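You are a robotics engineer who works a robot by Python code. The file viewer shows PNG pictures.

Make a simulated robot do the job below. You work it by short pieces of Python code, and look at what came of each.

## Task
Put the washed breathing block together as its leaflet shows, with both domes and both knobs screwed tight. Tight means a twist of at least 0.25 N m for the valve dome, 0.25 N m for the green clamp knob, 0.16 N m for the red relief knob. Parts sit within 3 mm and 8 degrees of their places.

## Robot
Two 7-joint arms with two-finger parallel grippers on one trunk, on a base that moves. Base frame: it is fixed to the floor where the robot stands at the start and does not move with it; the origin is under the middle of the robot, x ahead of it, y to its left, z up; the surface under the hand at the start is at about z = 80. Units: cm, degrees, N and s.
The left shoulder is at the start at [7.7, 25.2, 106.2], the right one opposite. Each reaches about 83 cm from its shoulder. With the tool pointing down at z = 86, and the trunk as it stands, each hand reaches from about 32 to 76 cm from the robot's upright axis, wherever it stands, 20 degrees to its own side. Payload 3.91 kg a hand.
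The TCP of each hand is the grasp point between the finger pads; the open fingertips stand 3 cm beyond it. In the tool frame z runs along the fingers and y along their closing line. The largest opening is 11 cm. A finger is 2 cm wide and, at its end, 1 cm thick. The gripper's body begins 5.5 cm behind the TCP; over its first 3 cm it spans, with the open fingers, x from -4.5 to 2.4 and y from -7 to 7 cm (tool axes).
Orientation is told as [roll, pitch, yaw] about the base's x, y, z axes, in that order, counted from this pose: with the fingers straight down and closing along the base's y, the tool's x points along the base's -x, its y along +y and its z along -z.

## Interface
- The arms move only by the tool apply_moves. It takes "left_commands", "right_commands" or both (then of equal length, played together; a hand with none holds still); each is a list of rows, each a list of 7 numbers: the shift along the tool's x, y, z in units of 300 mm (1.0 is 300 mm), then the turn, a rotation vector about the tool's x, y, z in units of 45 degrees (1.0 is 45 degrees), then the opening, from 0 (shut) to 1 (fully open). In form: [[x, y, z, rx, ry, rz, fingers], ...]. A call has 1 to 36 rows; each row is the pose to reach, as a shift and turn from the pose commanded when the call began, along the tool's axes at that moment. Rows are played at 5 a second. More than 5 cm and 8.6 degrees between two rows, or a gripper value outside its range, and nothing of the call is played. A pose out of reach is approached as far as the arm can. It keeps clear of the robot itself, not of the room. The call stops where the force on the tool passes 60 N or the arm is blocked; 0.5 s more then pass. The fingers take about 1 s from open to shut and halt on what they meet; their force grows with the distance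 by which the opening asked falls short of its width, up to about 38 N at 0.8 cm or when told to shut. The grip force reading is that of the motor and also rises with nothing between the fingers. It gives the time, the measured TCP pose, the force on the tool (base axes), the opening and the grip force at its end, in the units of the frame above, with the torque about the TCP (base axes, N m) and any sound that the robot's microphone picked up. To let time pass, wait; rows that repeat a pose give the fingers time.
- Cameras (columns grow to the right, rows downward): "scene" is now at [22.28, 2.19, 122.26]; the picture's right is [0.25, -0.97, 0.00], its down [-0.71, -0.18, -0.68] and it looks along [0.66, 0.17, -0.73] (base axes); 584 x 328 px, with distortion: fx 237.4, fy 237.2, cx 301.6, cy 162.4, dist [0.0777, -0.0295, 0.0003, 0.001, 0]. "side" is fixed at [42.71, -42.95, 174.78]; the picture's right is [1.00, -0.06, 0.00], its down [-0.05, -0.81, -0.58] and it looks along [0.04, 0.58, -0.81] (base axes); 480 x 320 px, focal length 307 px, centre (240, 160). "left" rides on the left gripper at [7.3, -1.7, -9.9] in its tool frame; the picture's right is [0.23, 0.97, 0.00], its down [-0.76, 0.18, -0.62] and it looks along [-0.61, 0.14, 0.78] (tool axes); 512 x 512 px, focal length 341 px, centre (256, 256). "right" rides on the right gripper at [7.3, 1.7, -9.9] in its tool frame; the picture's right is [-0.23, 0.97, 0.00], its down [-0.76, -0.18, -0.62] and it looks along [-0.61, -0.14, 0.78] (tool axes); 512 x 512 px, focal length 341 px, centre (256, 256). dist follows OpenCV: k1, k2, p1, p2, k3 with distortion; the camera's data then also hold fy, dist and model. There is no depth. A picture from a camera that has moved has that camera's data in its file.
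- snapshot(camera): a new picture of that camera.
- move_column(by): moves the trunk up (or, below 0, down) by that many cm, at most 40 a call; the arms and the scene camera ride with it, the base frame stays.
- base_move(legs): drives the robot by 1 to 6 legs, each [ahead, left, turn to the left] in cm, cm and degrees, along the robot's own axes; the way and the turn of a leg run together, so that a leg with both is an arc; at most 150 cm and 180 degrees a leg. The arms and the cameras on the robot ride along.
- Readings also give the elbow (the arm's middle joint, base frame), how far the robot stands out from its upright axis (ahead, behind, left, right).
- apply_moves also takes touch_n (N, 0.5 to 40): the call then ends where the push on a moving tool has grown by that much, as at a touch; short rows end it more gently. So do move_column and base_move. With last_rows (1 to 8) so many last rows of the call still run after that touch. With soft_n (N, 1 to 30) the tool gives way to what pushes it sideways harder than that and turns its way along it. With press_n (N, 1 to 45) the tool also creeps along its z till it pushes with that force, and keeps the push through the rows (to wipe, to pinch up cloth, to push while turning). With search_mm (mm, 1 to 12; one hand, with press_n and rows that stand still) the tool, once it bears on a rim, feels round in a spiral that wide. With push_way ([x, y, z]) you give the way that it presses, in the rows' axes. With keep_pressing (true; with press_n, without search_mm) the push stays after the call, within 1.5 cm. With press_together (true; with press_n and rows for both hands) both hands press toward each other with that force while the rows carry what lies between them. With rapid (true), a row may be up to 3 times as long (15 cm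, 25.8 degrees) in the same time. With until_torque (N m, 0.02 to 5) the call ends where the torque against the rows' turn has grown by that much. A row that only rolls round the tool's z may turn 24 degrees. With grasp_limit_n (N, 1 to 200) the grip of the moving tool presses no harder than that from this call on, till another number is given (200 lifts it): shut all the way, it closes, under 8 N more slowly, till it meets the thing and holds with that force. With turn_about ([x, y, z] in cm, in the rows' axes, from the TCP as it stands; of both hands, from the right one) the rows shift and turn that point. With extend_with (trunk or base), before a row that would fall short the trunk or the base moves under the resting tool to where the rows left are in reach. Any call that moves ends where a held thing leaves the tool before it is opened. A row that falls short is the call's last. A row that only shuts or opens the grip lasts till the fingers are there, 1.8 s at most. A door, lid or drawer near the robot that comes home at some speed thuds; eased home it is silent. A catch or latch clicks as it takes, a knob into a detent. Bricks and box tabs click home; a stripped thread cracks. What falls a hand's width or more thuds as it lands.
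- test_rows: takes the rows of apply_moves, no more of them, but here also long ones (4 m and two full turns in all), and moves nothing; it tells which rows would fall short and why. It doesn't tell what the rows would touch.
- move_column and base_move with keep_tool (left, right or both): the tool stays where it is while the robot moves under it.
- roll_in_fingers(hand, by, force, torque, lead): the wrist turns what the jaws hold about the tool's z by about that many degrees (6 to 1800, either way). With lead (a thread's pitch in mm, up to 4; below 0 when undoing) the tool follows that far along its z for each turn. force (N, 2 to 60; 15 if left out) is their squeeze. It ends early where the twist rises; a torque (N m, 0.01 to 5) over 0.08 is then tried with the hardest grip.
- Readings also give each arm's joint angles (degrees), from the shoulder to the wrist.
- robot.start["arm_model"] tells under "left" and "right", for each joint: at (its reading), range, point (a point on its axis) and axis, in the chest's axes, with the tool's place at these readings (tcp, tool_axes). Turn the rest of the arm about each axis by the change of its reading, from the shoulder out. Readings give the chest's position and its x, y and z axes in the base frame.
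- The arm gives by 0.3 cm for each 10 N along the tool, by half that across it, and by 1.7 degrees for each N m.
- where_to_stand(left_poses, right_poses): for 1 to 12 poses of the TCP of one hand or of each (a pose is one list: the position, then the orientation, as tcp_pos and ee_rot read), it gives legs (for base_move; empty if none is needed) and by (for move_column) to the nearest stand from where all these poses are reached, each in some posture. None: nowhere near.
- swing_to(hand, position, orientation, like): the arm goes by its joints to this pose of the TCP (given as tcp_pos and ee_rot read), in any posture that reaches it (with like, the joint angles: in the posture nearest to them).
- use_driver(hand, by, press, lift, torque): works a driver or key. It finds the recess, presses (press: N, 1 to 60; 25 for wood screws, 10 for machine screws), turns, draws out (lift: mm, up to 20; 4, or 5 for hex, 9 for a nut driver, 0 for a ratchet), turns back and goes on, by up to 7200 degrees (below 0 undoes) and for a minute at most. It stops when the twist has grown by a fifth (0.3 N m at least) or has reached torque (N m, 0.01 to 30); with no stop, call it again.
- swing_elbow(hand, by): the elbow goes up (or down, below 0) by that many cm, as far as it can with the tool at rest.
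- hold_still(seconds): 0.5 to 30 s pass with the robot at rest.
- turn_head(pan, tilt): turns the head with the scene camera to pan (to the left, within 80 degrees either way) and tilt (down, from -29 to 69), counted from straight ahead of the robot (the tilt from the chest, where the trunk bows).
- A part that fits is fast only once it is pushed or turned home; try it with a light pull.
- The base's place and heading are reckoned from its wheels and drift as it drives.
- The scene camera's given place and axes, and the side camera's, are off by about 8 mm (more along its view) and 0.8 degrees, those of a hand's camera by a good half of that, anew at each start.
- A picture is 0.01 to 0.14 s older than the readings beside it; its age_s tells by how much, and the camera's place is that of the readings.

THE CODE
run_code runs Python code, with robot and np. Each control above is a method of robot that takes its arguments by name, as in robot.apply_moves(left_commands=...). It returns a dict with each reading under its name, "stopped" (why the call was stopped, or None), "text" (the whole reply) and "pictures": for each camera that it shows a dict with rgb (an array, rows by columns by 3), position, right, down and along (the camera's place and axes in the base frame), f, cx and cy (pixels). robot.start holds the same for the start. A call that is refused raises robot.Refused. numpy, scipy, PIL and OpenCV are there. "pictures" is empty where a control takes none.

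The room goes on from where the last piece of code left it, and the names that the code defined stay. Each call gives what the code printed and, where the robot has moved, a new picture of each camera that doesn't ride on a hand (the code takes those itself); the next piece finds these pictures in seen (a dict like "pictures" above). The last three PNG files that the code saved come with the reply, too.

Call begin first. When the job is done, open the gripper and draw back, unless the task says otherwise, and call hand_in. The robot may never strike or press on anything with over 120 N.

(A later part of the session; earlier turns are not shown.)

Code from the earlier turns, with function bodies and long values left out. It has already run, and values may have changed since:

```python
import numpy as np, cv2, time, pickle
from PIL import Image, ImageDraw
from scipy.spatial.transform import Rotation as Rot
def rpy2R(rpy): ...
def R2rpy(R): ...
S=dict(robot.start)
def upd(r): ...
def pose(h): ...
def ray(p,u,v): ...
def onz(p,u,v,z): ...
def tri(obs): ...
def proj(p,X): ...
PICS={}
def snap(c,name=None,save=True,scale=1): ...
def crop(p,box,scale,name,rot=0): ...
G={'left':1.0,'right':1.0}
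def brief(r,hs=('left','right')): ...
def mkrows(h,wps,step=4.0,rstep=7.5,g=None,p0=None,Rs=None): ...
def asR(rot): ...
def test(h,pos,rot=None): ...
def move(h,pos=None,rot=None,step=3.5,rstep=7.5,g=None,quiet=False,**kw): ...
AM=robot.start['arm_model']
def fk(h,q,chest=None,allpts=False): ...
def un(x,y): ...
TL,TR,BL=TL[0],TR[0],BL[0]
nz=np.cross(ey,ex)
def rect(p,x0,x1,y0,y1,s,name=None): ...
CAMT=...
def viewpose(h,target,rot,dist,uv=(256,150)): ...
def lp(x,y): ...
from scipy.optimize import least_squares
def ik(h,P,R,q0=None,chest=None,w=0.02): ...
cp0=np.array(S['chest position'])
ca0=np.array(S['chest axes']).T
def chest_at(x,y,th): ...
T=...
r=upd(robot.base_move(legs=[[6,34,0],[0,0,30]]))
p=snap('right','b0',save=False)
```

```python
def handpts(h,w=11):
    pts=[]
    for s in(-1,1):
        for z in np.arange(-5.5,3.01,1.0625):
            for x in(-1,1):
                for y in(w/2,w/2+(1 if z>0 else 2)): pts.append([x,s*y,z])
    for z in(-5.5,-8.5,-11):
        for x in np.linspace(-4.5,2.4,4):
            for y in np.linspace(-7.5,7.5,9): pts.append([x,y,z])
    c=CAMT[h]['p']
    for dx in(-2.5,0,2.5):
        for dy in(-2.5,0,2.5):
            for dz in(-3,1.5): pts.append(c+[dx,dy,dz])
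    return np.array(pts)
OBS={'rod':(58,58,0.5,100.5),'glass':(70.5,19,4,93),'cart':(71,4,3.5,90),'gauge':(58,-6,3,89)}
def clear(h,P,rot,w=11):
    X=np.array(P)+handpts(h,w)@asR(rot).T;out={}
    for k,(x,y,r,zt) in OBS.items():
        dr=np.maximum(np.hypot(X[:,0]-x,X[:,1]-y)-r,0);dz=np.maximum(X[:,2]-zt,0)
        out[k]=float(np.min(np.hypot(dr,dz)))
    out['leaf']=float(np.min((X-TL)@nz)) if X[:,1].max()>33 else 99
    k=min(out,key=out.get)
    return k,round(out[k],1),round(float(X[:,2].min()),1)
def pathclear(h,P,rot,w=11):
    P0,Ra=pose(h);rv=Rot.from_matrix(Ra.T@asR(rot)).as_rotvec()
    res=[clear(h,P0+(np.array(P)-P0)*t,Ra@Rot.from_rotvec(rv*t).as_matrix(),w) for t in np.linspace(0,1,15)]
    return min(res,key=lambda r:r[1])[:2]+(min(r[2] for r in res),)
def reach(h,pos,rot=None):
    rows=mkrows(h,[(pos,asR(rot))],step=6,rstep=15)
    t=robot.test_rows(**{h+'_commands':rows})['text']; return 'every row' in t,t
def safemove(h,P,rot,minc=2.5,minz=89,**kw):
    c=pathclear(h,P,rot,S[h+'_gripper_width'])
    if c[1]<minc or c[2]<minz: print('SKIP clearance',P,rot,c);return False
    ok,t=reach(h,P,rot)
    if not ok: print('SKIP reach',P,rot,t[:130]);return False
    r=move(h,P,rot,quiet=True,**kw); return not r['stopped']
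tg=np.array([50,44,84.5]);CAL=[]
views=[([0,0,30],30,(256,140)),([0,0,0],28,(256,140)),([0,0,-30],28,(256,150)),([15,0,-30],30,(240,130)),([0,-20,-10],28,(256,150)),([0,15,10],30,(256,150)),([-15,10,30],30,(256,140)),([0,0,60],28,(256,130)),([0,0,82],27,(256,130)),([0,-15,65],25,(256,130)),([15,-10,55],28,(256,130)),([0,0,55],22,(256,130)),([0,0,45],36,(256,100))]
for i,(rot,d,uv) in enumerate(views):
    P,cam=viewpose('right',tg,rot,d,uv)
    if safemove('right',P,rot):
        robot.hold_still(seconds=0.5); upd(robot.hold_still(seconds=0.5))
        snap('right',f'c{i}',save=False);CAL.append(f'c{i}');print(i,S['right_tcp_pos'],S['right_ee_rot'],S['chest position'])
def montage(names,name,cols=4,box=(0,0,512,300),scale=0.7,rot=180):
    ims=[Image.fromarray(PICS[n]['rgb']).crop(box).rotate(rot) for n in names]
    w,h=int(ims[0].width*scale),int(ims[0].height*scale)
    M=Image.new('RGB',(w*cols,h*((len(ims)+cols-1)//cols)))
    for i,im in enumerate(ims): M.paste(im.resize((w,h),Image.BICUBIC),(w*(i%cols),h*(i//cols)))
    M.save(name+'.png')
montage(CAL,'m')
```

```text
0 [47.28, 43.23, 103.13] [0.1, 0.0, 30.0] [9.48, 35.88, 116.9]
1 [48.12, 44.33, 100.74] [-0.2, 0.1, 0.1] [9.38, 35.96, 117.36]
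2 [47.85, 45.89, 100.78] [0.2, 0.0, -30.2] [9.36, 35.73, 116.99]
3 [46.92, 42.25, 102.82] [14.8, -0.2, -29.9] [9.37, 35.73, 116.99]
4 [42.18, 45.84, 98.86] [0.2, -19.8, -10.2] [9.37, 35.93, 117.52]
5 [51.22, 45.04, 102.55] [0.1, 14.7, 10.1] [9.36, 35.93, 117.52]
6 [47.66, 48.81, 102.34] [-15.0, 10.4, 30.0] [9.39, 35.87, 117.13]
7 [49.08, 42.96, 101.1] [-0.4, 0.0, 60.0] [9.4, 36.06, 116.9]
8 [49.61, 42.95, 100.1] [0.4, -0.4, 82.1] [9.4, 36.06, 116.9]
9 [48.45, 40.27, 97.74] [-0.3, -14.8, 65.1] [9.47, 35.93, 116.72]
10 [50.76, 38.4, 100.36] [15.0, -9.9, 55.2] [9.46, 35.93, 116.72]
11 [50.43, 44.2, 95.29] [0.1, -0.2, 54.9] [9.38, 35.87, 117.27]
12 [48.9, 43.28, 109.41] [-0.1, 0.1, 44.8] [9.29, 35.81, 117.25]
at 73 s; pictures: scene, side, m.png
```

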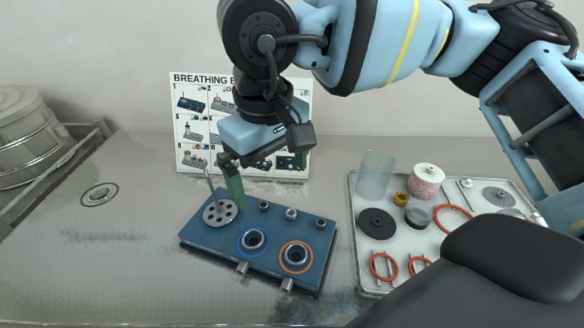

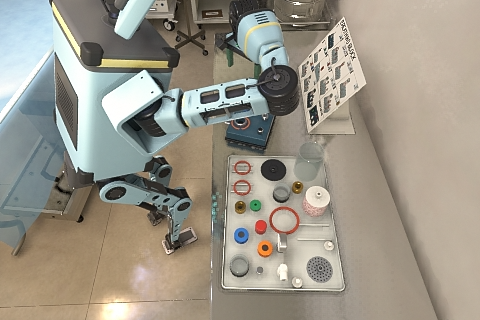

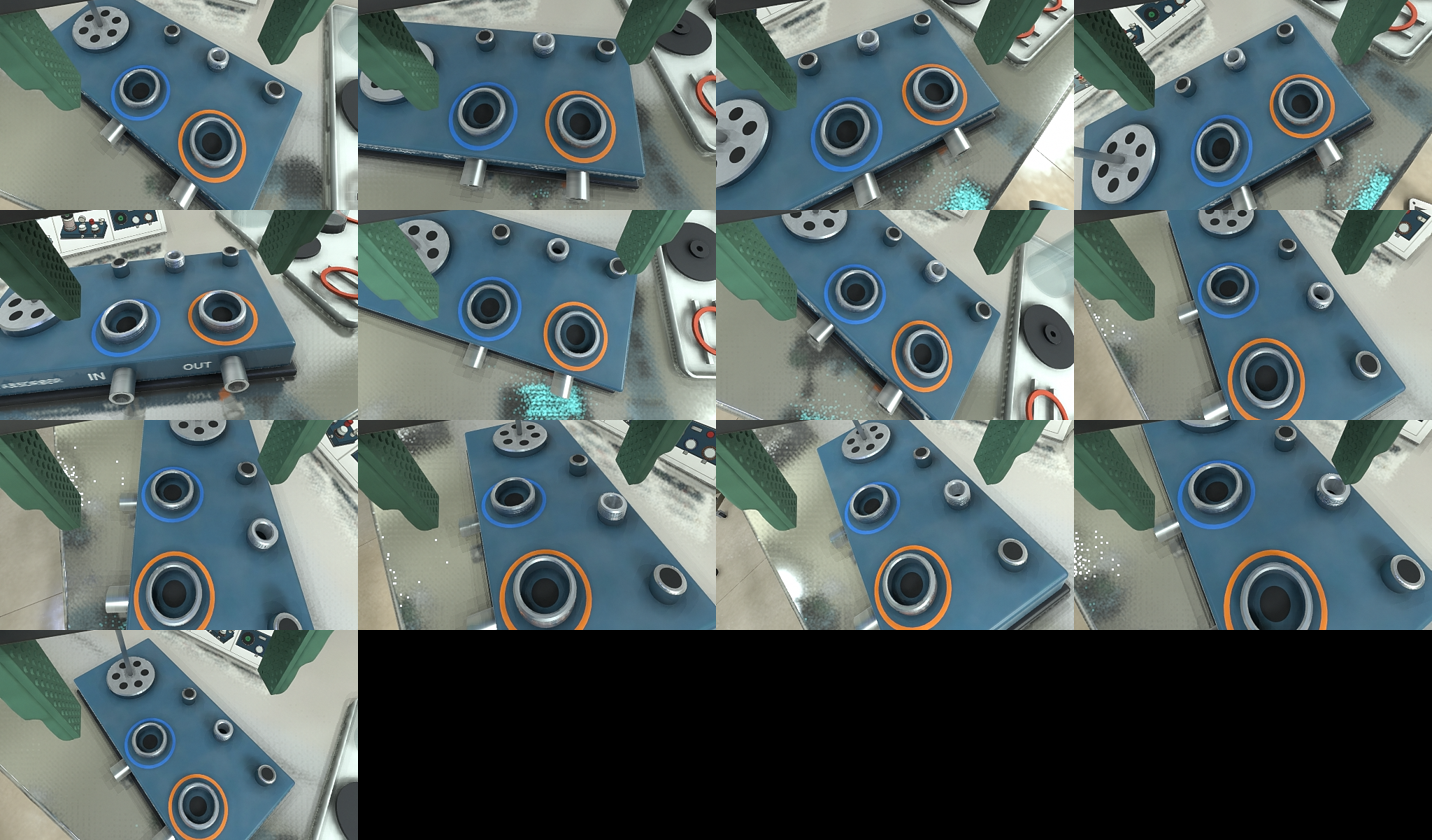

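```python
from scipy.ndimage import map_coordinates, gaussian_filter
CC={'right':np.zeros(7),'left':np.zeros(7)}
def cor(p,c=None):
    if p.get('cam') not in CC: return p
    c=CC[p['cam']] if c is None else c
    Rc=np.stack([p['right'],p['down'],p['along']],1)
    U,_,Vt=np.linalg.svd(Rc);Rc=U@Vt
    q=dict(p);R2=Rc@Rot.from_rotvec(np.radians(c[3:6])).as_matrix()
    q['position']=np.array(p['position'])+Rc@c[:3];q['right'],q['down'],q['along']=R2.T;q['f']=p['f']*(1+c[6]/100);q['cam']='done'
    return q
def rays(p,uv):
    uv=np.atleast_2d(uv);d=np.array(p['along'])+((uv[:,0]-p['cx'])/p['f'])[:,None]*np.array(p['right'])+((uv[:,1]-p['cy'])/p['f'])[:,None]*np.array(p['down'])
    return d
def onzs(p,uv,z):
    d=rays(p,uv);o=np.array(p['position']);return o+d*((z-o[2])/d[:,2])[:,None]
def ringmask(rgb,col):
    a=rgb.astype(float);R,Gc,B=a[...,0],a[...,1],a[...,2]
    if col=='o': return np.clip((R-B-20)/100,0,1)*(R>Gc)*(Gc>0.38*R)
    if col=='b': return np.clip((B-Gc-32)/35,0,1)*(B-R>70)
def ringpts(p,col,c,r,z,rw=0.9):
    m=ringmask(p['rgb'],col);out=[]
    for a in np.radians(np.arange(0,360,6)):
        rr=np.arange(r-rw,r+rw,0.02)
        uv=proj(p,np.stack([c[0]+rr*np.cos(a),c[1]+rr*np.sin(a),np.full_like(rr,z)],1))
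        if uv.min()<2 or uv.max()>509: continue
        v=map_coordinates(m,[uv[:,1],uv[:,0]],order=1)
        if v.max()<0.7 or v[0]>0.2 or v[-1]>0.2: continue
        w=np.clip(v/v.max()-0.3,0,0.4)
        out.append((*(uv*w[:,None]).sum(0)/w.sum(),(v>0.5*v.max()).sum()*0.02))
    out=np.array(out)
    if len(out)==0: return np.zeros((0,2))
    md=np.median(out[:,2]);return out[np.abs(out[:,2]-md)<0.08,:2]
def fitcircle(X):
    A=np.c_[2*X[:,0],2*X[:,1],np.ones(len(X))];s=np.linalg.lstsq(A,X[:,0]**2+X[:,1]**2,rcond=None)[0]
    return s[0],s[1],np.sqrt(s[2]+s[0]**2+s[1]**2)
RP={}
for n in CAL:
    p=PICS[n]
    for col,c0 in(('o',(48.4,40)),('b',(51.4,49))):
        m=ringmask(p['rgb'],col)>0.7;vv,uu=np.nonzero(m[:290]);X=onzs(p,np.c_[uu,vv],84.5)
        X=X[np.hypot(X[:,0]-c0[0],X[:,1]-c0[1])<4.8]
        cx,cy,r=fitcircle(X)
        RP[n,col]=ringpts(p,col,(cx,cy),r,84.5)
        print(n,col,np.round([cx,cy,r],2),len(RP[n,col]))
def res(x,names=CAL,ret=False):
    c=np.r_[x[:6],x[12] if len(x)>12 else 0];out=[];per={}
    for n in names:
        q=cor(PICS[n],c)
        for j,col in enumerate('ob'):
            X=onzs(q,RP[n,col],x[10]);e=np.hypot(X[:,0]-x[6+2*j],X[:,1]-x[7+2*j])-x[11];out.append(e)
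            per[n,col]=np.array(fitcircle(X))-[x[6+2*j],x[7+2*j],x[11]]
    return per if ret else np.concatenate(out)
s=least_squares(res,np.r_[np.zeros(6),48.4,40,51.4,49,84.5,3.1],loss='soft_l1',f_scale=0.03)
print(np.round(s.x,3),s.fun.std())
for k,v in res(s.x,ret=True).items(): print(k,np.round(v*10,2))
s2=least_squares(res,np.r_[s.x,0],loss='soft_l1',f_scale=0.03);print(np.round(s2.x,3),s2.fun.std())
```

```text
c0 o [47.75 39.54  3.53] 60
c0 b [51.18 49.47  3.52] 60
c1 o [47.64 39.79  3.52] 60
c1 b [51.07 49.72  3.52] 60
c2 o [47.69 39.91  3.52] 60
c2 b [51.11 49.84  3.51] 60
c3 o [47.84 39.82  3.52] 60
c3 b [51.28 49.75  3.52] 60
c4 o [47.83 39.56  3.54] 48
c4 b [51.25 49.53  3.53] 45
c5 o [47.58 39.65  3.54] 60
c5 b [51.03 49.63  3.54] 60
c6 o [47.54 39.4   3.52] 60
c6 b [50.97 49.31  3.51] 60
c7 o [47.83 39.33  3.51] 45
c7 b [51.27 49.23  3.52] 60
c8 o [47.83 39.27  3.5 ] 42
c8 b [51.27 49.14  3.51] 60
c9 o [47.8  39.42  3.52] 42
c9 b [51.27 49.36  3.53] 46
c10 o [47.71 39.41  3.52] 47
c10 b [51.17 49.34  3.53] 48
c11 o [47.62 39.35  3.55] 37
c11 b [51.09 49.36  3.55] 53
c12 o [47.74 39.43  3.5 ] 46
c12 b [51.16 49.3   3.51] 60
[ 0.    0.54  0.17  0.27 -0.51  1.28 47.89 39.69 51.55 49.46 84.84  3.49] 0.068183669978116
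('c0', 'o') [0.92 0.06 0.03]
('c0', 'b') [0.88 0.25 0.07]
('c1', 'o') [-0.06  0.88 -0.03]
('c1', 'b') [-0.05  0.99  0.03]
('c2', 'o') [-0.84  0.58 -0.13]
('c2', 'b') [-0.82  0.4  -0.04]
('c3', 'o') [ 0.32 -0.64 -0.11]
('c3', 'b') [ 0.37 -0.61  0.03]
('c4', 'o') [ 0.58 -2.23  0.14]
('c4', 'b') [ 1.29 -1.45  0.39]
('c5', 'o') [-0.06  0.16  0.07]
('c5', 'b') [-0.04  0.38  0.08]
('c6', 'o') [-1.15 -0.09 -0.14]
('c6', 'b') [-1.2  -0.43 -0.07]
('c7', 'o') [ 0.94 -0.32 -0.  ]
('c7', 'b') [ 0.87 -0.4  -0.02]
('c8', 'o') [-0.15 -0.08 -0.15]
('c8', 'b') [-0.25 -0.69 -0.18]
('c9', 'o') [0.36 0.4  0.24]
('c9', 'b') [0.5  1.01 0.24]
('c10', 'o') [ 0.29 -0.64  0.15]
('c10', 'b') [ 0.16 -0.49  0.09]
('c11', 'o') [-0.72  0.    0.29]
('c11', 'b') [-0.51  0.74  0.28]
('c12', 'o') [ 0.01  0.28 -0.1 ]
('c12', 'b') [-0.11  0.03 -0.07]
[ 0.    0.52  0.23  0.21 -0.51  1.27 47.89 39.68 51.55 49.47 84.84  3.49
 -0.32] 0.06811563591152234
at 73 s; pictures: none, as the robot has not moved
```

```python
CC['right']=np.r_[s.x[:6],0]
crop(PICS['c4'],(0,0,512,300),2.8,'a',rot=180)
crop(PICS['c11'],(0,0,512,300),2.8,'b',rot=180)
crop(PICS['c12'],(130,0,450,300),4,'c',rot=180)
```

```text
at 73 s; pictures: a.png, b.png, c.png
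```

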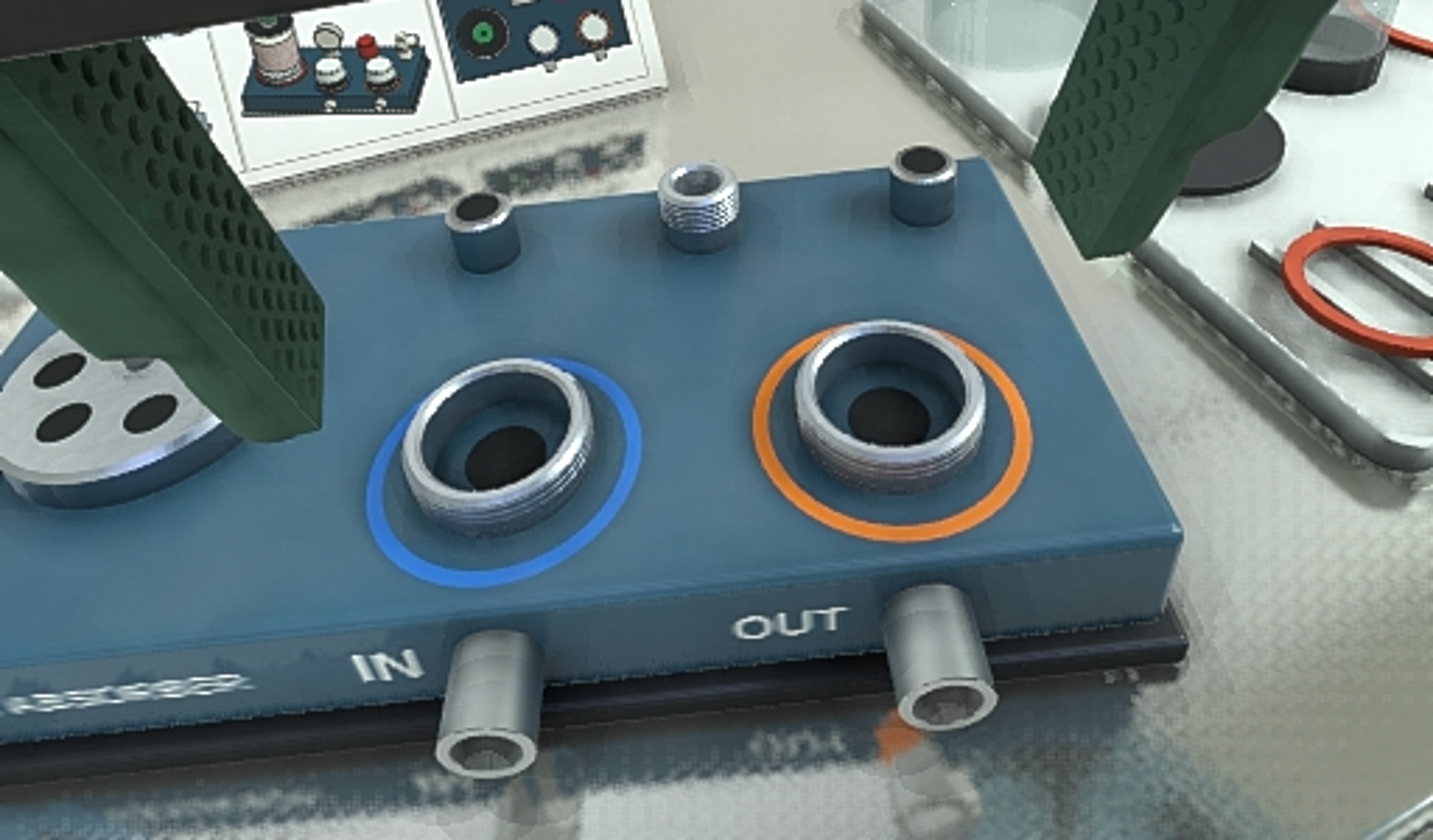

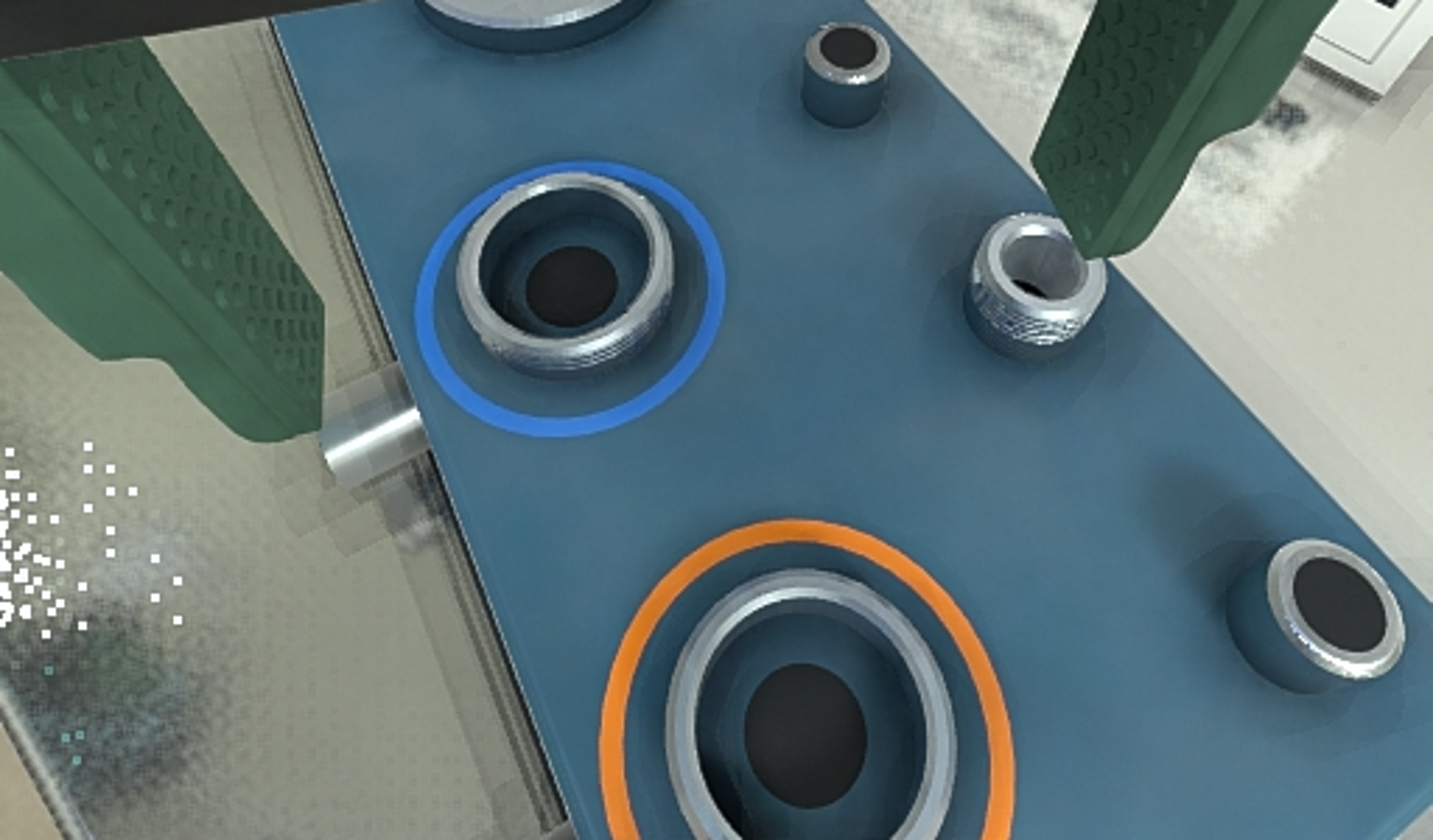

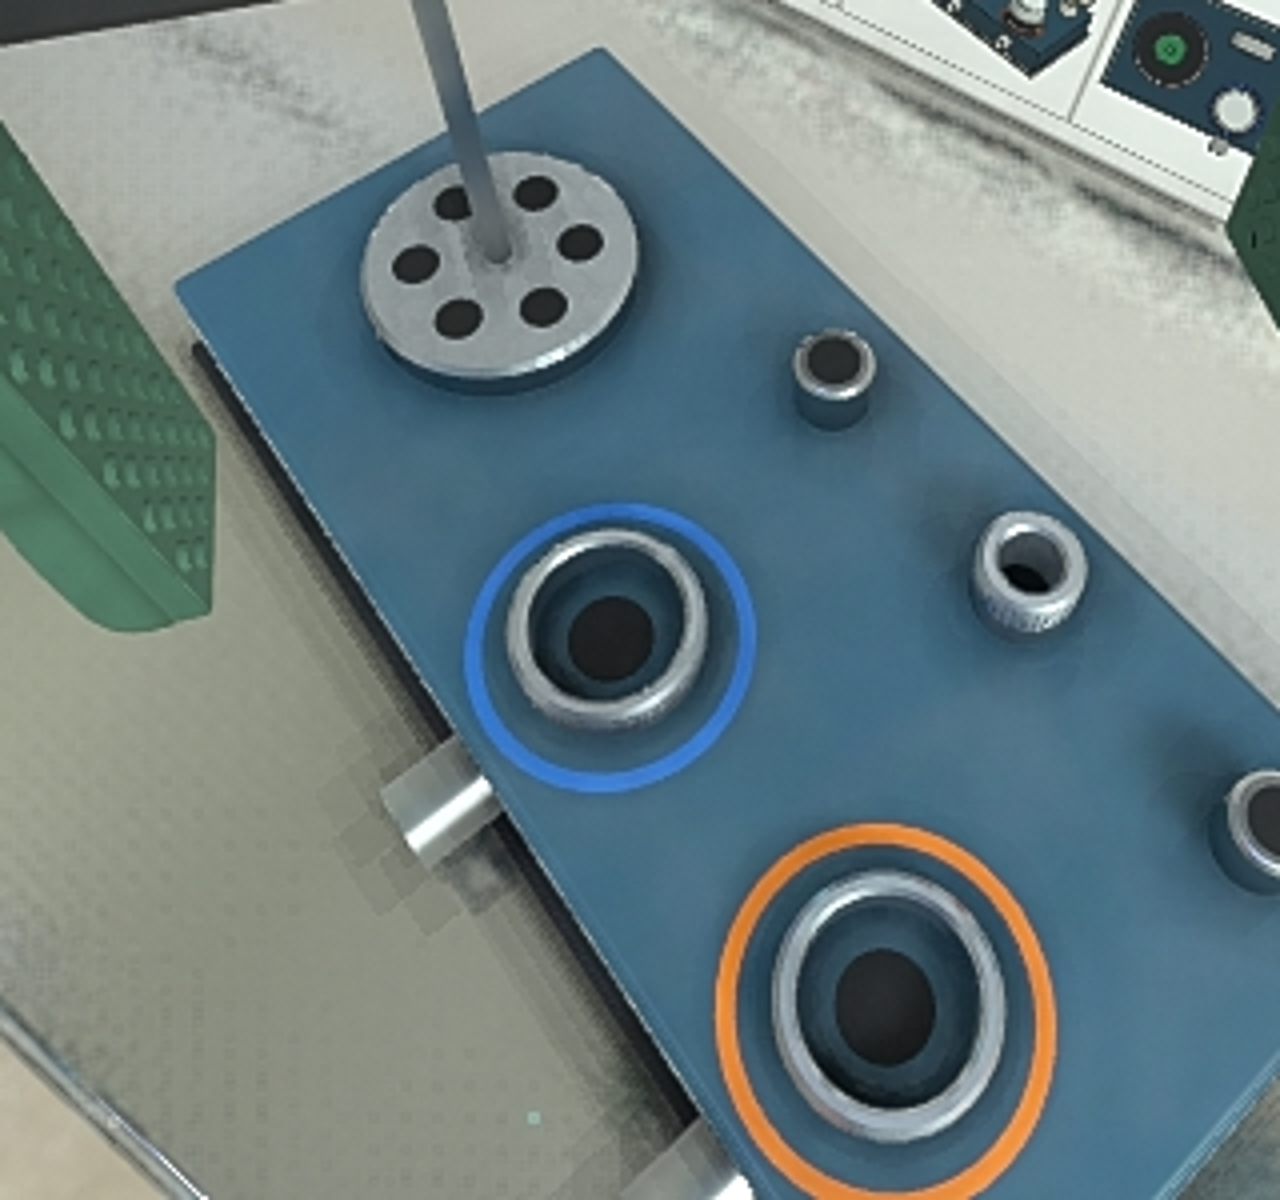

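```python
ex_views=[([52,50,108],[0,0,30]),([58,50,108],[0,0,30]),([58,42,108],[0,0,30]),([50,40,108],[0,0,30]),([45,48,108],[0,0,30]),([52,56,108],[0,0,30]),([52,50,108],[0,0,30]),([54,47,108],[0,0,0]),([54,47,108],[0,0,60]),([52,50,108],[0,0,30]),([52,48,118],[0,0,30])]
for i,(P,rot) in enumerate(ex_views):
    if safemove('right',P,rot):
        upd(robot.hold_still(seconds=0.5))
        snap('right',f'd{i}',save=False);CAL.append(f'd{i}');print(i,S['right_tcp_pos'],S['right_ee_rot'],S['chest position'])
montage([n for n in CAL if n[0]=='d'],'m')
```

```text
0 [52.29, 49.97, 108.22] [0.1, 0.0, 30.0] [9.29, 35.8, 117.25]
1 [57.94, 50.05, 108.16] [-0.1, -0.2, 30.0] [9.28, 35.8, 117.3]
2 [57.73, 41.91, 108.04] [-0.1, -0.2, 30.0] [9.28, 35.8, 117.3]
3 [50.25, 39.8, 107.74] [0.1, 0.3, 30.0] [9.3, 35.86, 117.08]
4 [44.96, 48.27, 108.31] [0.0, -0.2, 29.9] [9.35, 35.87, 117.31]
5 [52.11, 56.2, 107.83] [0.1, 0.2, 30.4] [9.4, 35.83, 116.78]
6 [51.95, 49.72, 107.82] [-0.1, -0.1, 29.8] [9.4, 35.83, 116.78]
7 [53.81, 47.06, 108.17] [0.1, 0.2, 0.2] [9.2, 35.98, 117.47]
8 [54.07, 46.83, 107.97] [-0.2, 0.2, 59.6] [9.29, 35.99, 117.24]
9 [52.01, 50.09, 108.12] [-0.1, -0.1, 30.3] [9.29, 36.0, 117.24]
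10 [52.2, 47.99, 117.67] [0.0, -0.1, 29.8] [9.3, 35.8, 117.14]
at 92 s; pictures: scene, side, m.png
```

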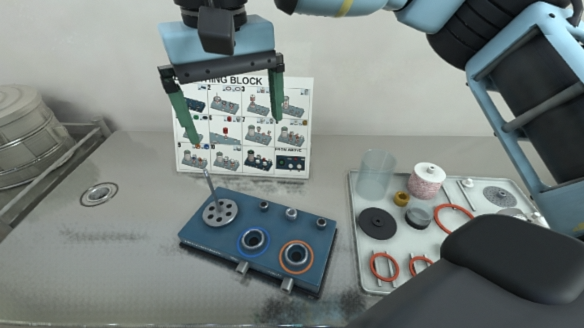

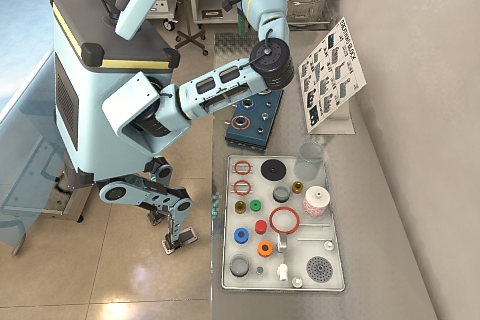

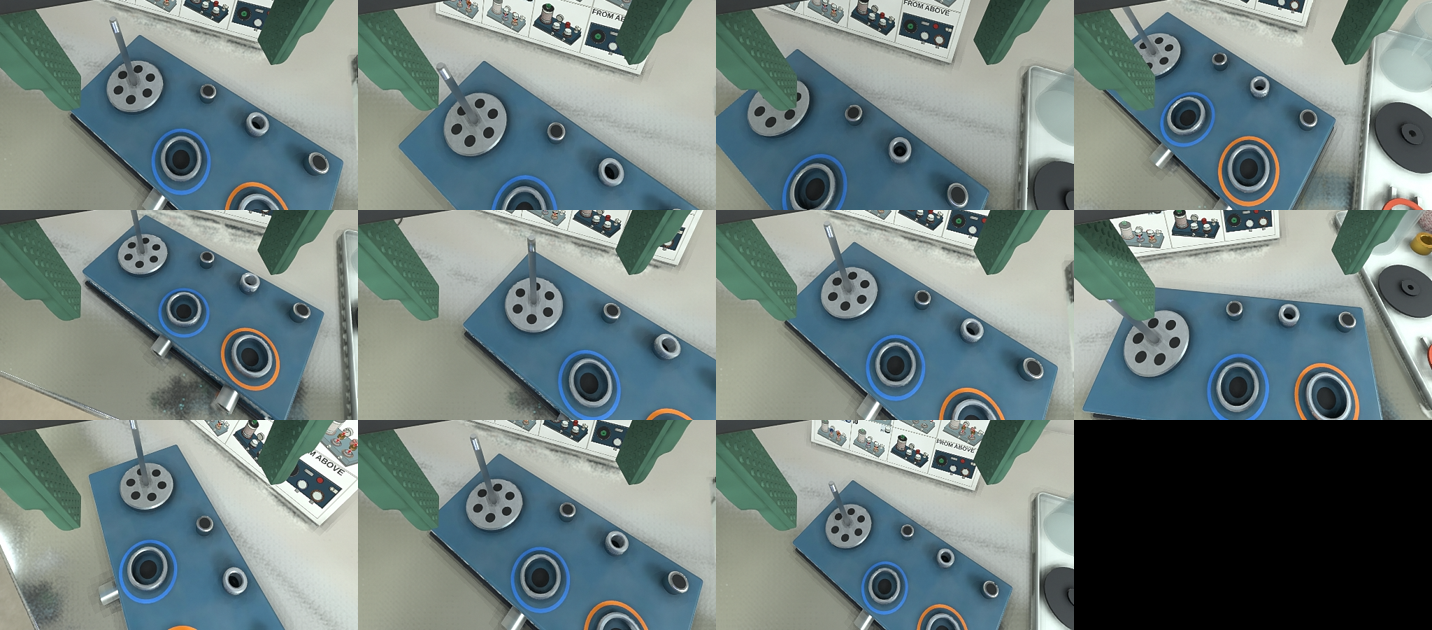

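```python
def unr(box,scale,x,y): return box[2]-x/scale-0.5,box[3]-y/scale-0.5
def darkblob(p,X,r,thr=None):
    """centroid of dark disc near 3D point X of radius r (horizontal)"""
    g=p['rgb'].astype(float).max(2)
    a=np.radians(np.arange(0,360,15));X=np.array(X,float)
    c=proj(p,X)[0]
    if not(8<c[0]<504 and 8<c[1]<300): return None
    for it in range(3):
        pts=[]
        for t in a:
            rr=np.arange(0,r*1.45,0.02);uv=proj(p,X+np.c_[rr*np.cos(t),rr*np.sin(t),0*rr])
            if uv.min()<1 or uv.max()>510: continue
            v=map_coordinates(g,[uv[:,1],uv[:,0]],order=1)
            if v[0]>75: return None
            hi=v.max()
            if hi-v[0]<40: continue
            th=(min(hi,150)+v[0])/2;k=np.argmax(v>th);f=(th-v[k-1])/(v[k]-v[k-1]);pts.append(rr[k-1]+0.02*f);pts[-1]=(pts[-1]*np.cos(t),pts[-1]*np.sin(t))
        if len(pts)<12: return None
        pts=np.array(pts);cx,cy,R_=fitcircle(pts);e=np.hypot(pts[:,0]-cx,pts[:,1]-cy)-R_;X=X+[cx,cy,0]
    if len(pts)<22 or e.std()>0.035 or abs(R_-r)>0.12: return None
    return proj(p,X)[0],R_
p=cor(PICS['c12']);box=(130,0,450,300)
init={'g':(834,360,86.6),'h0':(535,193,85.9),'h1':(580,242,85.9),'h2':(544,307,85.9),'h3':(458,319,85.9),'h4':(416,264,85.9),'h5':(454,203,85.9)}
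PT={k:onz(p,*unr(box,4,x,y),z) for k,(x,y,z) in init.items()}
PT['e']=onz(cor(PICS['c11']),*unr((0,0,512,300),2.8,1338,604),86.6)
print(PT)
def extract(n):
    q=cor(PICS[n]);ob={}
    for k,X in PT.items():
        b=darkblob(q,X,0.7 if k in'ge' else 0.6)
        if b: ob[k]=b
    for col,c0 in(('o',(47.8,39.6)),('b',(51.3,49.5))):
        RP[n,col]=ringpts(q,col,c0,3.5,84.7)
    return ob
DB={n:extract(n) for n in CAL}
for n in CAL: print(n,{k:round(v[1],2) for k,v in DB[n].items()},len(RP[n,'o']),len(RP[n,'b']))
```

```text
{'g': array([60.61, 48.03, 86.6 ]), 'h0': array([61.54, 59.09, 85.9 ]), 'h1': array([60.72, 56.8 , 85.9 ]), 'h2': array([58.29, 56.36, 85.9 ]), 'h3': array([56.7 , 58.27, 85.9 ]), 'h4': array([57.6 , 60.57, 85.9 ]), 'h5': array([59.97, 61.02, 85.9 ]), 'e': array([55.29, 33.62, 86.6 ])}
c0 {'g': np.float64(0.78), 'h0': np.float64(0.69), 'h1': np.float64(0.68), 'h2': np.float64(0.69), 'h3': np.float64(0.69), 'h4': np.float64(0.69), 'h5': np.float64(0.69), 'e': np.float64(0.78)} 60 60
c1 {'g': np.float64(0.78), 'e': np.float64(0.78)} 60 60
c2 {'g': np.float64(0.77), 'h1': np.float64(0.69), 'h2': np.float64(0.69), 'h3': np.float64(0.7), 'e': np.float64(0.78)} 60 60
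c3 {'g': np.float64(0.77), 'h0': np.float64(0.69), 'h1': np.float64(0.68), 'h2': np.float64(0.69), 'h3': np.float64(0.69), 'h4': np.float64(0.69), 'h5': np.float64(0.69), 'e': np.float64(0.79)} 60 60
c4 {'g': np.float64(0.79), 'h3': np.float64(0.7), 'h4': np.float64(0.7), 'h5': np.float64(0.69), 'e': np.float64(0.8)} 48 47
c5 {'g': np.float64(0.78), 'h0': np.float64(0.69), 'h1': np.float64(0.69), 'h2': np.float64(0.69)} 60 60
c6 {'g': np.float64(0.78), 'h2': np.float64(0.68), 'h3': np.float64(0.69), 'e': np.float64(0.78)} 60 60
c7 {'g': np.float64(0.78), 'h1': np.float64(0.68), 'h2': np.float64(0.69), 'h3': np.float64(0.69), 'h4': np.float64(0.69), 'e': np.float64(0.77)} 44 60
c8 {'g': np.float64(0.76), 'h1': np.float64(0.68), 'h2': np.float64(0.69), 'h3': np.float64(0.69)} 41 60
c9 {'g': np.float64(0.77), 'h0': np.float64(0.69), 'h1': np.float64(0.68), 'h2': np.float64(0.69), 'h3': np.float64(0.69), 'h4': np.float64(0.69), 'e': np.float64(0.76)} 40 47
c10 {'g': np.float64(0.77), 'h0': np.float64(0.67), 'h1': np.float64(0.67), 'h2': np.float64(0.68), 'h3': np.float64(0.68), 'h4': np.float64(0.68), 'e': np.float64(0.77)} 46 49
c11 {'g': np.float64(0.77), 'e': np.float64(0.77)} 36 54
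c12 {'g': np.float64(0.79), 'h0': np.float64(0.69), 'h1': np.float64(0.68), 'h2': np.float64(0.69), 'h3': np.float64(0.69), 'h4': np.float64(0.69), 'e': np.float64(0.78)} 45 60
d0 {'g': np.float64(0.79), 'h0': np.float64(0.69), 'h1': np.float64(0.68), 'h2': np.float64(0.69), 'h3': np.float64(0.69), 'h4': np.float64(0.69), 'h5': np.float64(0.7), 'e': np.float64(0.77)} 22 60
d1 {'g': np.float64(0.8), 'h0': np.float64(0.69), 'h1': np.float64(0.69), 'h2': np.float64(0.7), 'h3': np.float64(0.7), 'h4': np.float64(0.7)} 0 27
d2 {'g': np.float64(0.8), 'h2': np.float64(0.7), 'h3': np.float64(0.7), 'h4': np.float64(0.69), 'e': np.float64(0.78)} 0 38
d3 {'g': np.float64(0.79), 'h0': np.float64(0.68), 'h1': np.float64(0.68), 'h2': np.float64(0.68), 'e': np.float64(0.78)} 50 60
d4 {'g': np.float64(0.81), 'h1': np.float64(0.67), 'h2': np.float64(0.68), 'h3': np.float64(0.68), 'h4': np.float64(0.68), 'h5': np.float64(0.68), 'e': np.float64(0.79)} 60 60
d5 {'g': np.float64(0.77), 'h1': np.float64(0.68), 'h2': np.float64(0.69), 'h3': np.float64(0.69), 'h4': np.float64(0.69), 'h5': np.float64(0.69)} 4 48
d6 {'g': np.float64(0.8), 'h0': np.float64(0.69), 'h1': np.float64(0.68), 'h2': np.float64(0.69), 'h3': np.float64(0.69), 'h4': np.float64(0.69), 'h5': np.float64(0.7), 'e': np.float64(0.77)} 24 60
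d7 {'g': np.float64(0.79), 'h0': np.float64(0.69), 'h1': np.float64(0.68), 'h2': np.float64(0.69), 'h3': np.float64(0.69), 'h4': np.float64(0.69), 'h5': np.float64(0.69), 'e': np.float64(0.78)} 38 43
d8 {'g': np.float64(0.78), 'h0': np.float64(0.69), 'h1': np.float64(0.68), 'h2': np.float64(0.69), 'h3': np.float64(0.69), 'h4': np.float64(0.69)} 0 60
d9 {'g': np.float64(0.8), 'h0': np.float64(0.69), 'h1': np.float64(0.69), 'h2': np.float64(0.69), 'h3': np.float64(0.69), 'h4': np.float64(0.69), 'h5': np.float64(0.7), 'e': np.float64(0.77)} 22 60
d10 {'g': np.float64(0.81), 'h0': np.float64(0.69), 'h1': np.float64(0.69), 'h2': np.float64(0.68), 'h3': np.float64(0.68), 'h4': np.float64(0.69), 'h5': np.float64(0.68), 'e': np.float64(0.8)} 24 60
at 92 s; pictures: none, as the robot has not moved
```

```python
from scipy.sparse import lil_matrix
def toolR(p):
    return rpy2R(p['rot'])
def perturb(q,e,tcp):
    Rr=Rot.from_rotvec(np.radians(e[3:])).as_matrix();o=dict(q)
    o['position']=tcp+Rr@(q['position']-tcp)+e[:3]
    for k in('right','down','along'): o[k]=Rr@q[k]
    return o
def world(w):
    # w: o(2) b(2) ztop r | plate c(2) z rad ang | g(2) e(2) zs
    P={'g':np.r_[w[11:13],w[15]],'e':np.r_[w[13:15],w[15]]}
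    for i in range(6):
        a=np.radians(w[10]-60*i);P[f'h{i}']=np.array([w[6]+w[9]*np.cos(a),w[7]+w[9]*np.sin(a),w[8]])
    return P
def vres(q,n,w):
    P=world(w);out=[]
    for j,col in enumerate('ob'):
        if len(RP[n,col])>10:
            X=onzs(q,RP[n,col],w[4]);d=np.linalg.norm(X-q['position'],axis=1)
            out.append((np.hypot(X[:,0]-w[2*j],X[:,1]-w[2*j+1])-w[5])*341/d/0.5)
    for k,(uv,r_) in DB[n].items(): out.append((proj(q,P[k])[0]-uv)/0.25)
    return np.concatenate(out)
SP,SR=0.05,0.1
def bres(x):
    c=np.r_[x[:6],x[22]];w=x[6:22];out=[c[:3]/0.5,c[3:6]/0.6,[c[6]/0.2]]
    for i,n in enumerate(CAL):
        e=x[23+6*i:29+6*i];q=perturb(cor(PICS[n],c),e,PICS[n]['tcp'])
        out+= [vres(q,n,w),e[:3]/SP,e[3:]/SR]
    return np.concatenate(out)
w0=np.r_[47.8,39.6,51.3,49.5,84.7,3.5,59.1,58.7,85.9,2.45,10,60.6,48,55.3,33.6,86.6]
x0=np.r_[CC['right'][:6],w0,0,np.zeros(6*len(CAL))]
t=time.time();sb=least_squares(bres,x0,loss='soft_l1',f_scale=2,max_nfev=15);print(time.time()-t,sb.cost,len(sb.fun))
print('cam',np.round(sb.x[:6],3),sb.x[22]);print('world',np.round(sb.x[6:22],3))
cov=np.linalg.inv(sb.jac.T@sb.jac);print('sd',np.round(np.sqrt(np.diag(cov))[:23],3))
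for i,n in enumerate(CAL):
    e=sb.x[23+6*i:29+6*i];print(n,np.round(e[:3]*10,2),np.round(e[3:],2),np.round(vres(perturb(cor(PICS[n],np.r_[sb.x[:6],sb.x[22]]),e,PICS[n]['tcp']),n,sb.x[6:22]).std(),2))
```

```text
28.7225182056427 61.099748841530825 2652
cam [-0.08  0.25  0.59  0.08  0.07  0.32] 0.11612939570894885
world [48.   39.7  51.4  49.38 84.82  3.43 58.6  58.46 86.09  2.39 10.62 60.23
 48.08 55.28 33.99 86.8 ]
sd [0.04 0.06 0.09 0.05 0.1  0.1  0.03 0.03 0.03 0.03 0.09 0.01 0.05 0.04
 0.09 0.01 0.15 0.04 0.04 0.04 0.04 0.09 0.12]
c0 [-0.42 -0.41 -0.39] [-0.02  0.05 -0.04] 0.12
c1 [ 0.13 -1.13  0.15] [-0.06 -0.02 -0.03] 0.13
c2 [ 0.42 -0.93  0.61] [-0.06 -0.07 -0.03] 0.12
c3 [-0.55  0.32 -0.12] [-0.02  0.07  0.02] 0.14
c4 [ 0.45  0.88 -1.27] [ 0.02  0.01 -0.03] 0.16
c5 [ 0.31 -0.6  -0.62] [-0.11 -0.02 -0.03] 0.1
c6 [0.89 0.14 0.74] [-0.02 -0.11  0.03] 0.12
c7 [-0.73  0.16  0.34] [0.03 0.04 0.02] 0.13
c8 [ 0.02 -0.07  1.38] [ 0.02 -0.03  0.08] 0.14
c9 [-0.23 -0.19 -0.42] [-0.01  0.01  0.04] 0.11
c10 [-0.1   0.63 -0.48] [0.01 0.01 0.01] 0.17
c11 [ 0.73  0.05 -0.29] [-0.   -0.02 -0.  ] 0.13
c12 [-0.25 -0.15 -0.24] [-0.05  0.05  0.01] 0.1
d0 [0.5  0.11 0.3 ] [ 0.02 -0.09  0.06] 0.11
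d1 [ 0.07  0.12 -0.03] [ 0.02 -0.02 -0.02] 0.12
d2 [ 0.06 -0.01  0.53] [ 0.01 -0.01  0.01] 0.17
d3 [0.3  0.56 0.18] [ 0.07 -0.04  0.03] 0.11
d4 [0.17 0.42 0.23] [ 0.07 -0.04 -0.  ] 0.1
d5 [ 0.12 -0.25  0.16] [-0.05 -0.02  0.04] 0.09
d6 [-0.15  0.19 -1.11] [ 0.07  0.04 -0.06] 0.12
d7 [-1.11  0.33  0.28] [0.06 0.15 0.  ] 0.12
d8 [-0.2  -0.64 -0.1 ] [-0.09  0.03  0.  ] 0.11
d9 [-0.25 -0.2  -0.4 ] [-0.01  0.05 -0.1 ] 0.11
d10 [-0.31  0.28  0.44] [0.05 0.06 0.07] 0.18
at 92 s; pictures: none, as the robot has not moved
```

```python
CC['right']=np.r_[sb.x[:6],sb.x[22]];WB=sb.x[6:22].copy()
# nominal mount in tool frame, averaged
def mount(h,names):
    Ps=[];Rs=[]
    for n in names:
        p=PICS[n];Rt=toolR(p);Ps.append(Rt.T@(p['position']-p['tcp']));Rs.append(Rt.T@np.stack([p['right'],p['down'],p['along']],1))
    return np.mean(Ps,0),Rot.from_matrix(np.array(Rs)).mean().as_matrix(),np.std(Ps,0)
mp,mR,sd=mount('right',CAL);print(np.round(mp,3),np.round(mR,4),sd)
MNT={'right':(mp,mR)}
def toolcam(h,p=None):
    mp,mR=MNT[h]
    q=dict(position=mp,right=mR[:,0],down=mR[:,1],along=mR[:,2],f=341.33,cx=256.,cy=256.,cam=h)
    q['f']=PICS['c0']['f']
    q=cor(q)
    if p is not None: q['rgb']=p['rgb']
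    return q
tc=toolcam('right');print(tc)
def draw(p,curves,box,scale,name,rot=180,pts=()):
    im=Image.fromarray(p['rgb']).crop(box);im=im.resize((int(im.width*scale),int(im.height*scale)),Image.BICUBIC);d=ImageDraw.Draw(im)
    for c in curves:
        col=(255,255,0)
        if isinstance(c,tuple): c,col=c
        uv=(proj(p,c)+0.5-np.array(box[:2]))*scale
        if len(uv)>20:
            for u,v in uv: d.ellipse([u-1,v-1,u+1,v+1],fill=col)
        else: d.line([tuple(x) for x in uv],fill=col,width=1)
    for X in pts:
        u,v=((proj(p,X)+0.5-np.array(box[:2]))*scale)[0];d.line([u-5,v,u+5,v],fill=(255,0,255));d.line([u,v-5,u,v+5],fill=(255,0,255))
    if rot: im=im.rotate(rot,expand=True)
    if name: im.save(name+'.png')
    return im
def circ(c,r,n=48):
    a=np.linspace(0,2*np.pi,n);return np.array(c,float)+np.c_[r*np.cos(a),r*np.sin(a),0*a]
def fingers(w): return [np.array([[-1,s*w/2,-1],[-1,s*w/2,3],[1,s*w/2,3],[1,s*w/2,-1]]) for s in(-1,1)]
draw(toolcam('right',PICS['b0']),fingers(10.99),(0,80,512,300),2.8,'a')
```

```text
[ 7.31  1.63 -9.85] [[-0.23 -0.76 -0.61]
 [ 0.97 -0.18 -0.14]
 [-0.   -0.62  0.78]] [0.1  0.09 0.07]
{'position': array([ 6.78,  1.42, -9.55]), 'right': array([-0.23,  0.97, -0.  ]), 'down': array([-0.76, -0.18, -0.62]), 'along': array([-0.61, -0.14,  0.78]), 'f': np.float64(341.69634962755464), 'cx': 256.0, 'cy': 256.0, 'cam': 'done'}
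at 92 s; pictures: a.png
```

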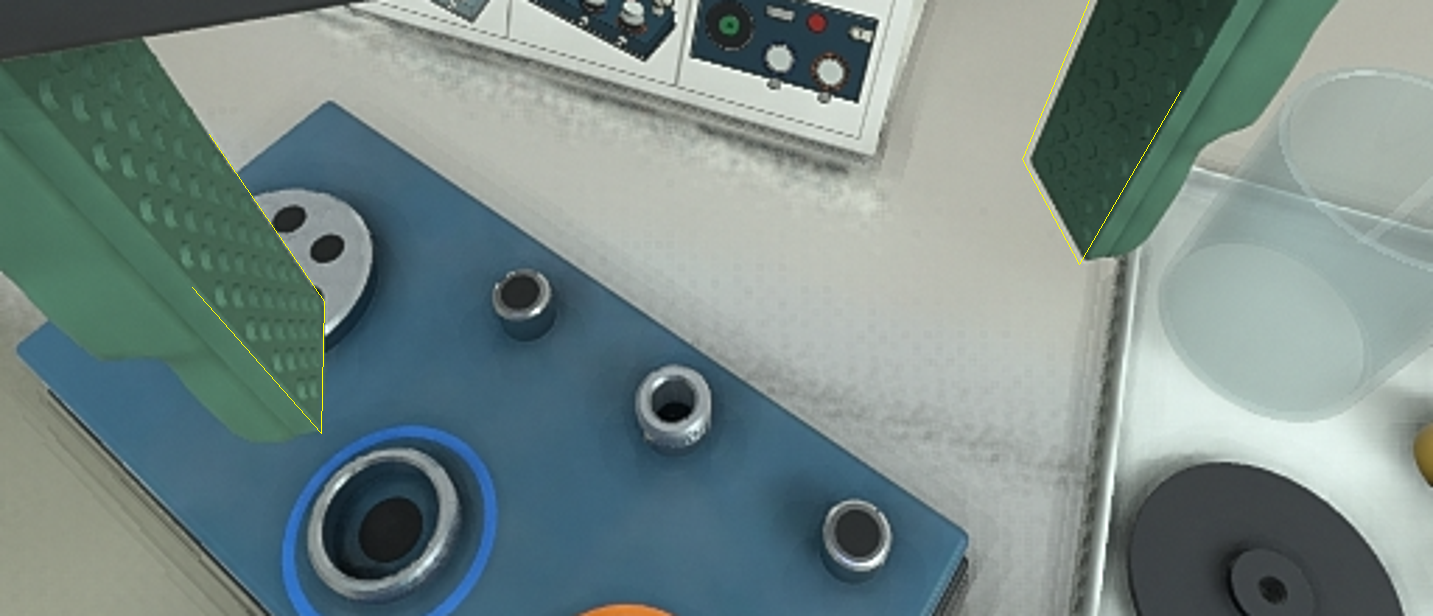

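```python
E=[]
for i,n in enumerate(CAL):
    p=PICS[n];e=sb.x[23+6*i:29+6*i];Rt=toolR(p)
    d=p['position']-Rt@mp-p['tcp']
    Rc=np.stack([p['right'],p['down'],p['along']],1);dr=np.degrees(Rot.from_matrix(Rc@mR.T@Rt.T).as_rotvec())
    E.append(np.r_[e[:3],d,e[3:],dr])
E=np.array(E);print('sd vis-cam',E[:,:3].std(0),'cam-tcp',E[:,3:6].std(0),'vis-tcp',(E[:,:3]+E[:,3:6]).std(0))
print('rot',E[:,6:9].std(0),E[:,9:].std(0),(E[:,6:9]+E[:,9:]).std(0))
def grip(h,w,**kw):
    """w in cm"""
    G[h]=float(np.clip(w/11,0,1))
    r=upd(robot.apply_moves(**{h+'_commands':[[0,0,0,0,0,0,G[h]]]*2},**kw));return r
safemove('right',[62,30,108],[0,0,10])
F=[]
for w in(11,8,5.5,3,1.5,0):
    r=grip('right',w);print(w,r['right_gripper_width'],r['right_tcp_pos'],r['right_ee_rot'],r['right_grip_force'])
    F.append(snap('right',f'f{w}',save=False))
ims=[draw(toolcam('right',p),fingers(p['w']),(110,100,430,280),2.2,None) for p in F]
def sheet(ims,name,cols=2):
    w=max(i.width for i in ims);h=max(i.height for i in ims);M=Image.new('RGB',(w*cols,h*((len(ims)+cols-1)//cols)))
    for i,im in enumerate(ims): M.paste(im,(w*(i%cols),h*(i//cols)))
    M.save(name+'.png')
sheet(ims,'a')
```

```text
sd vis-cam [0.04 0.05 0.06] cam-tcp [0.09 0.1  0.07] vis-tcp [0.08 0.08 0.06]
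rot [0.05 0.06 0.04] [0.07 0.08 0.07] [0.06 0.07 0.05]
11 10.99 [61.91, 29.94, 107.78] [0.0, 0.3, 10.3] 0.0
8 8.0 [61.91, 29.92, 107.77] [0.0, 0.3, 9.7] 0.1
5.5 5.54 [61.91, 29.93, 107.78] [0.0, 0.3, 9.7] 0.1
3 3.0 [61.91, 29.93, 107.78] [0.0, 0.3, 9.7] 0.1
1.5 1.51 [61.91, 29.93, 107.78] [0.0, 0.3, 9.7] 0.1
0 0.0 [61.91, 29.93, 107.78] [0.0, 0.3, 9.7] 29.2
at 99 s; pictures: scene, side, a.png
```

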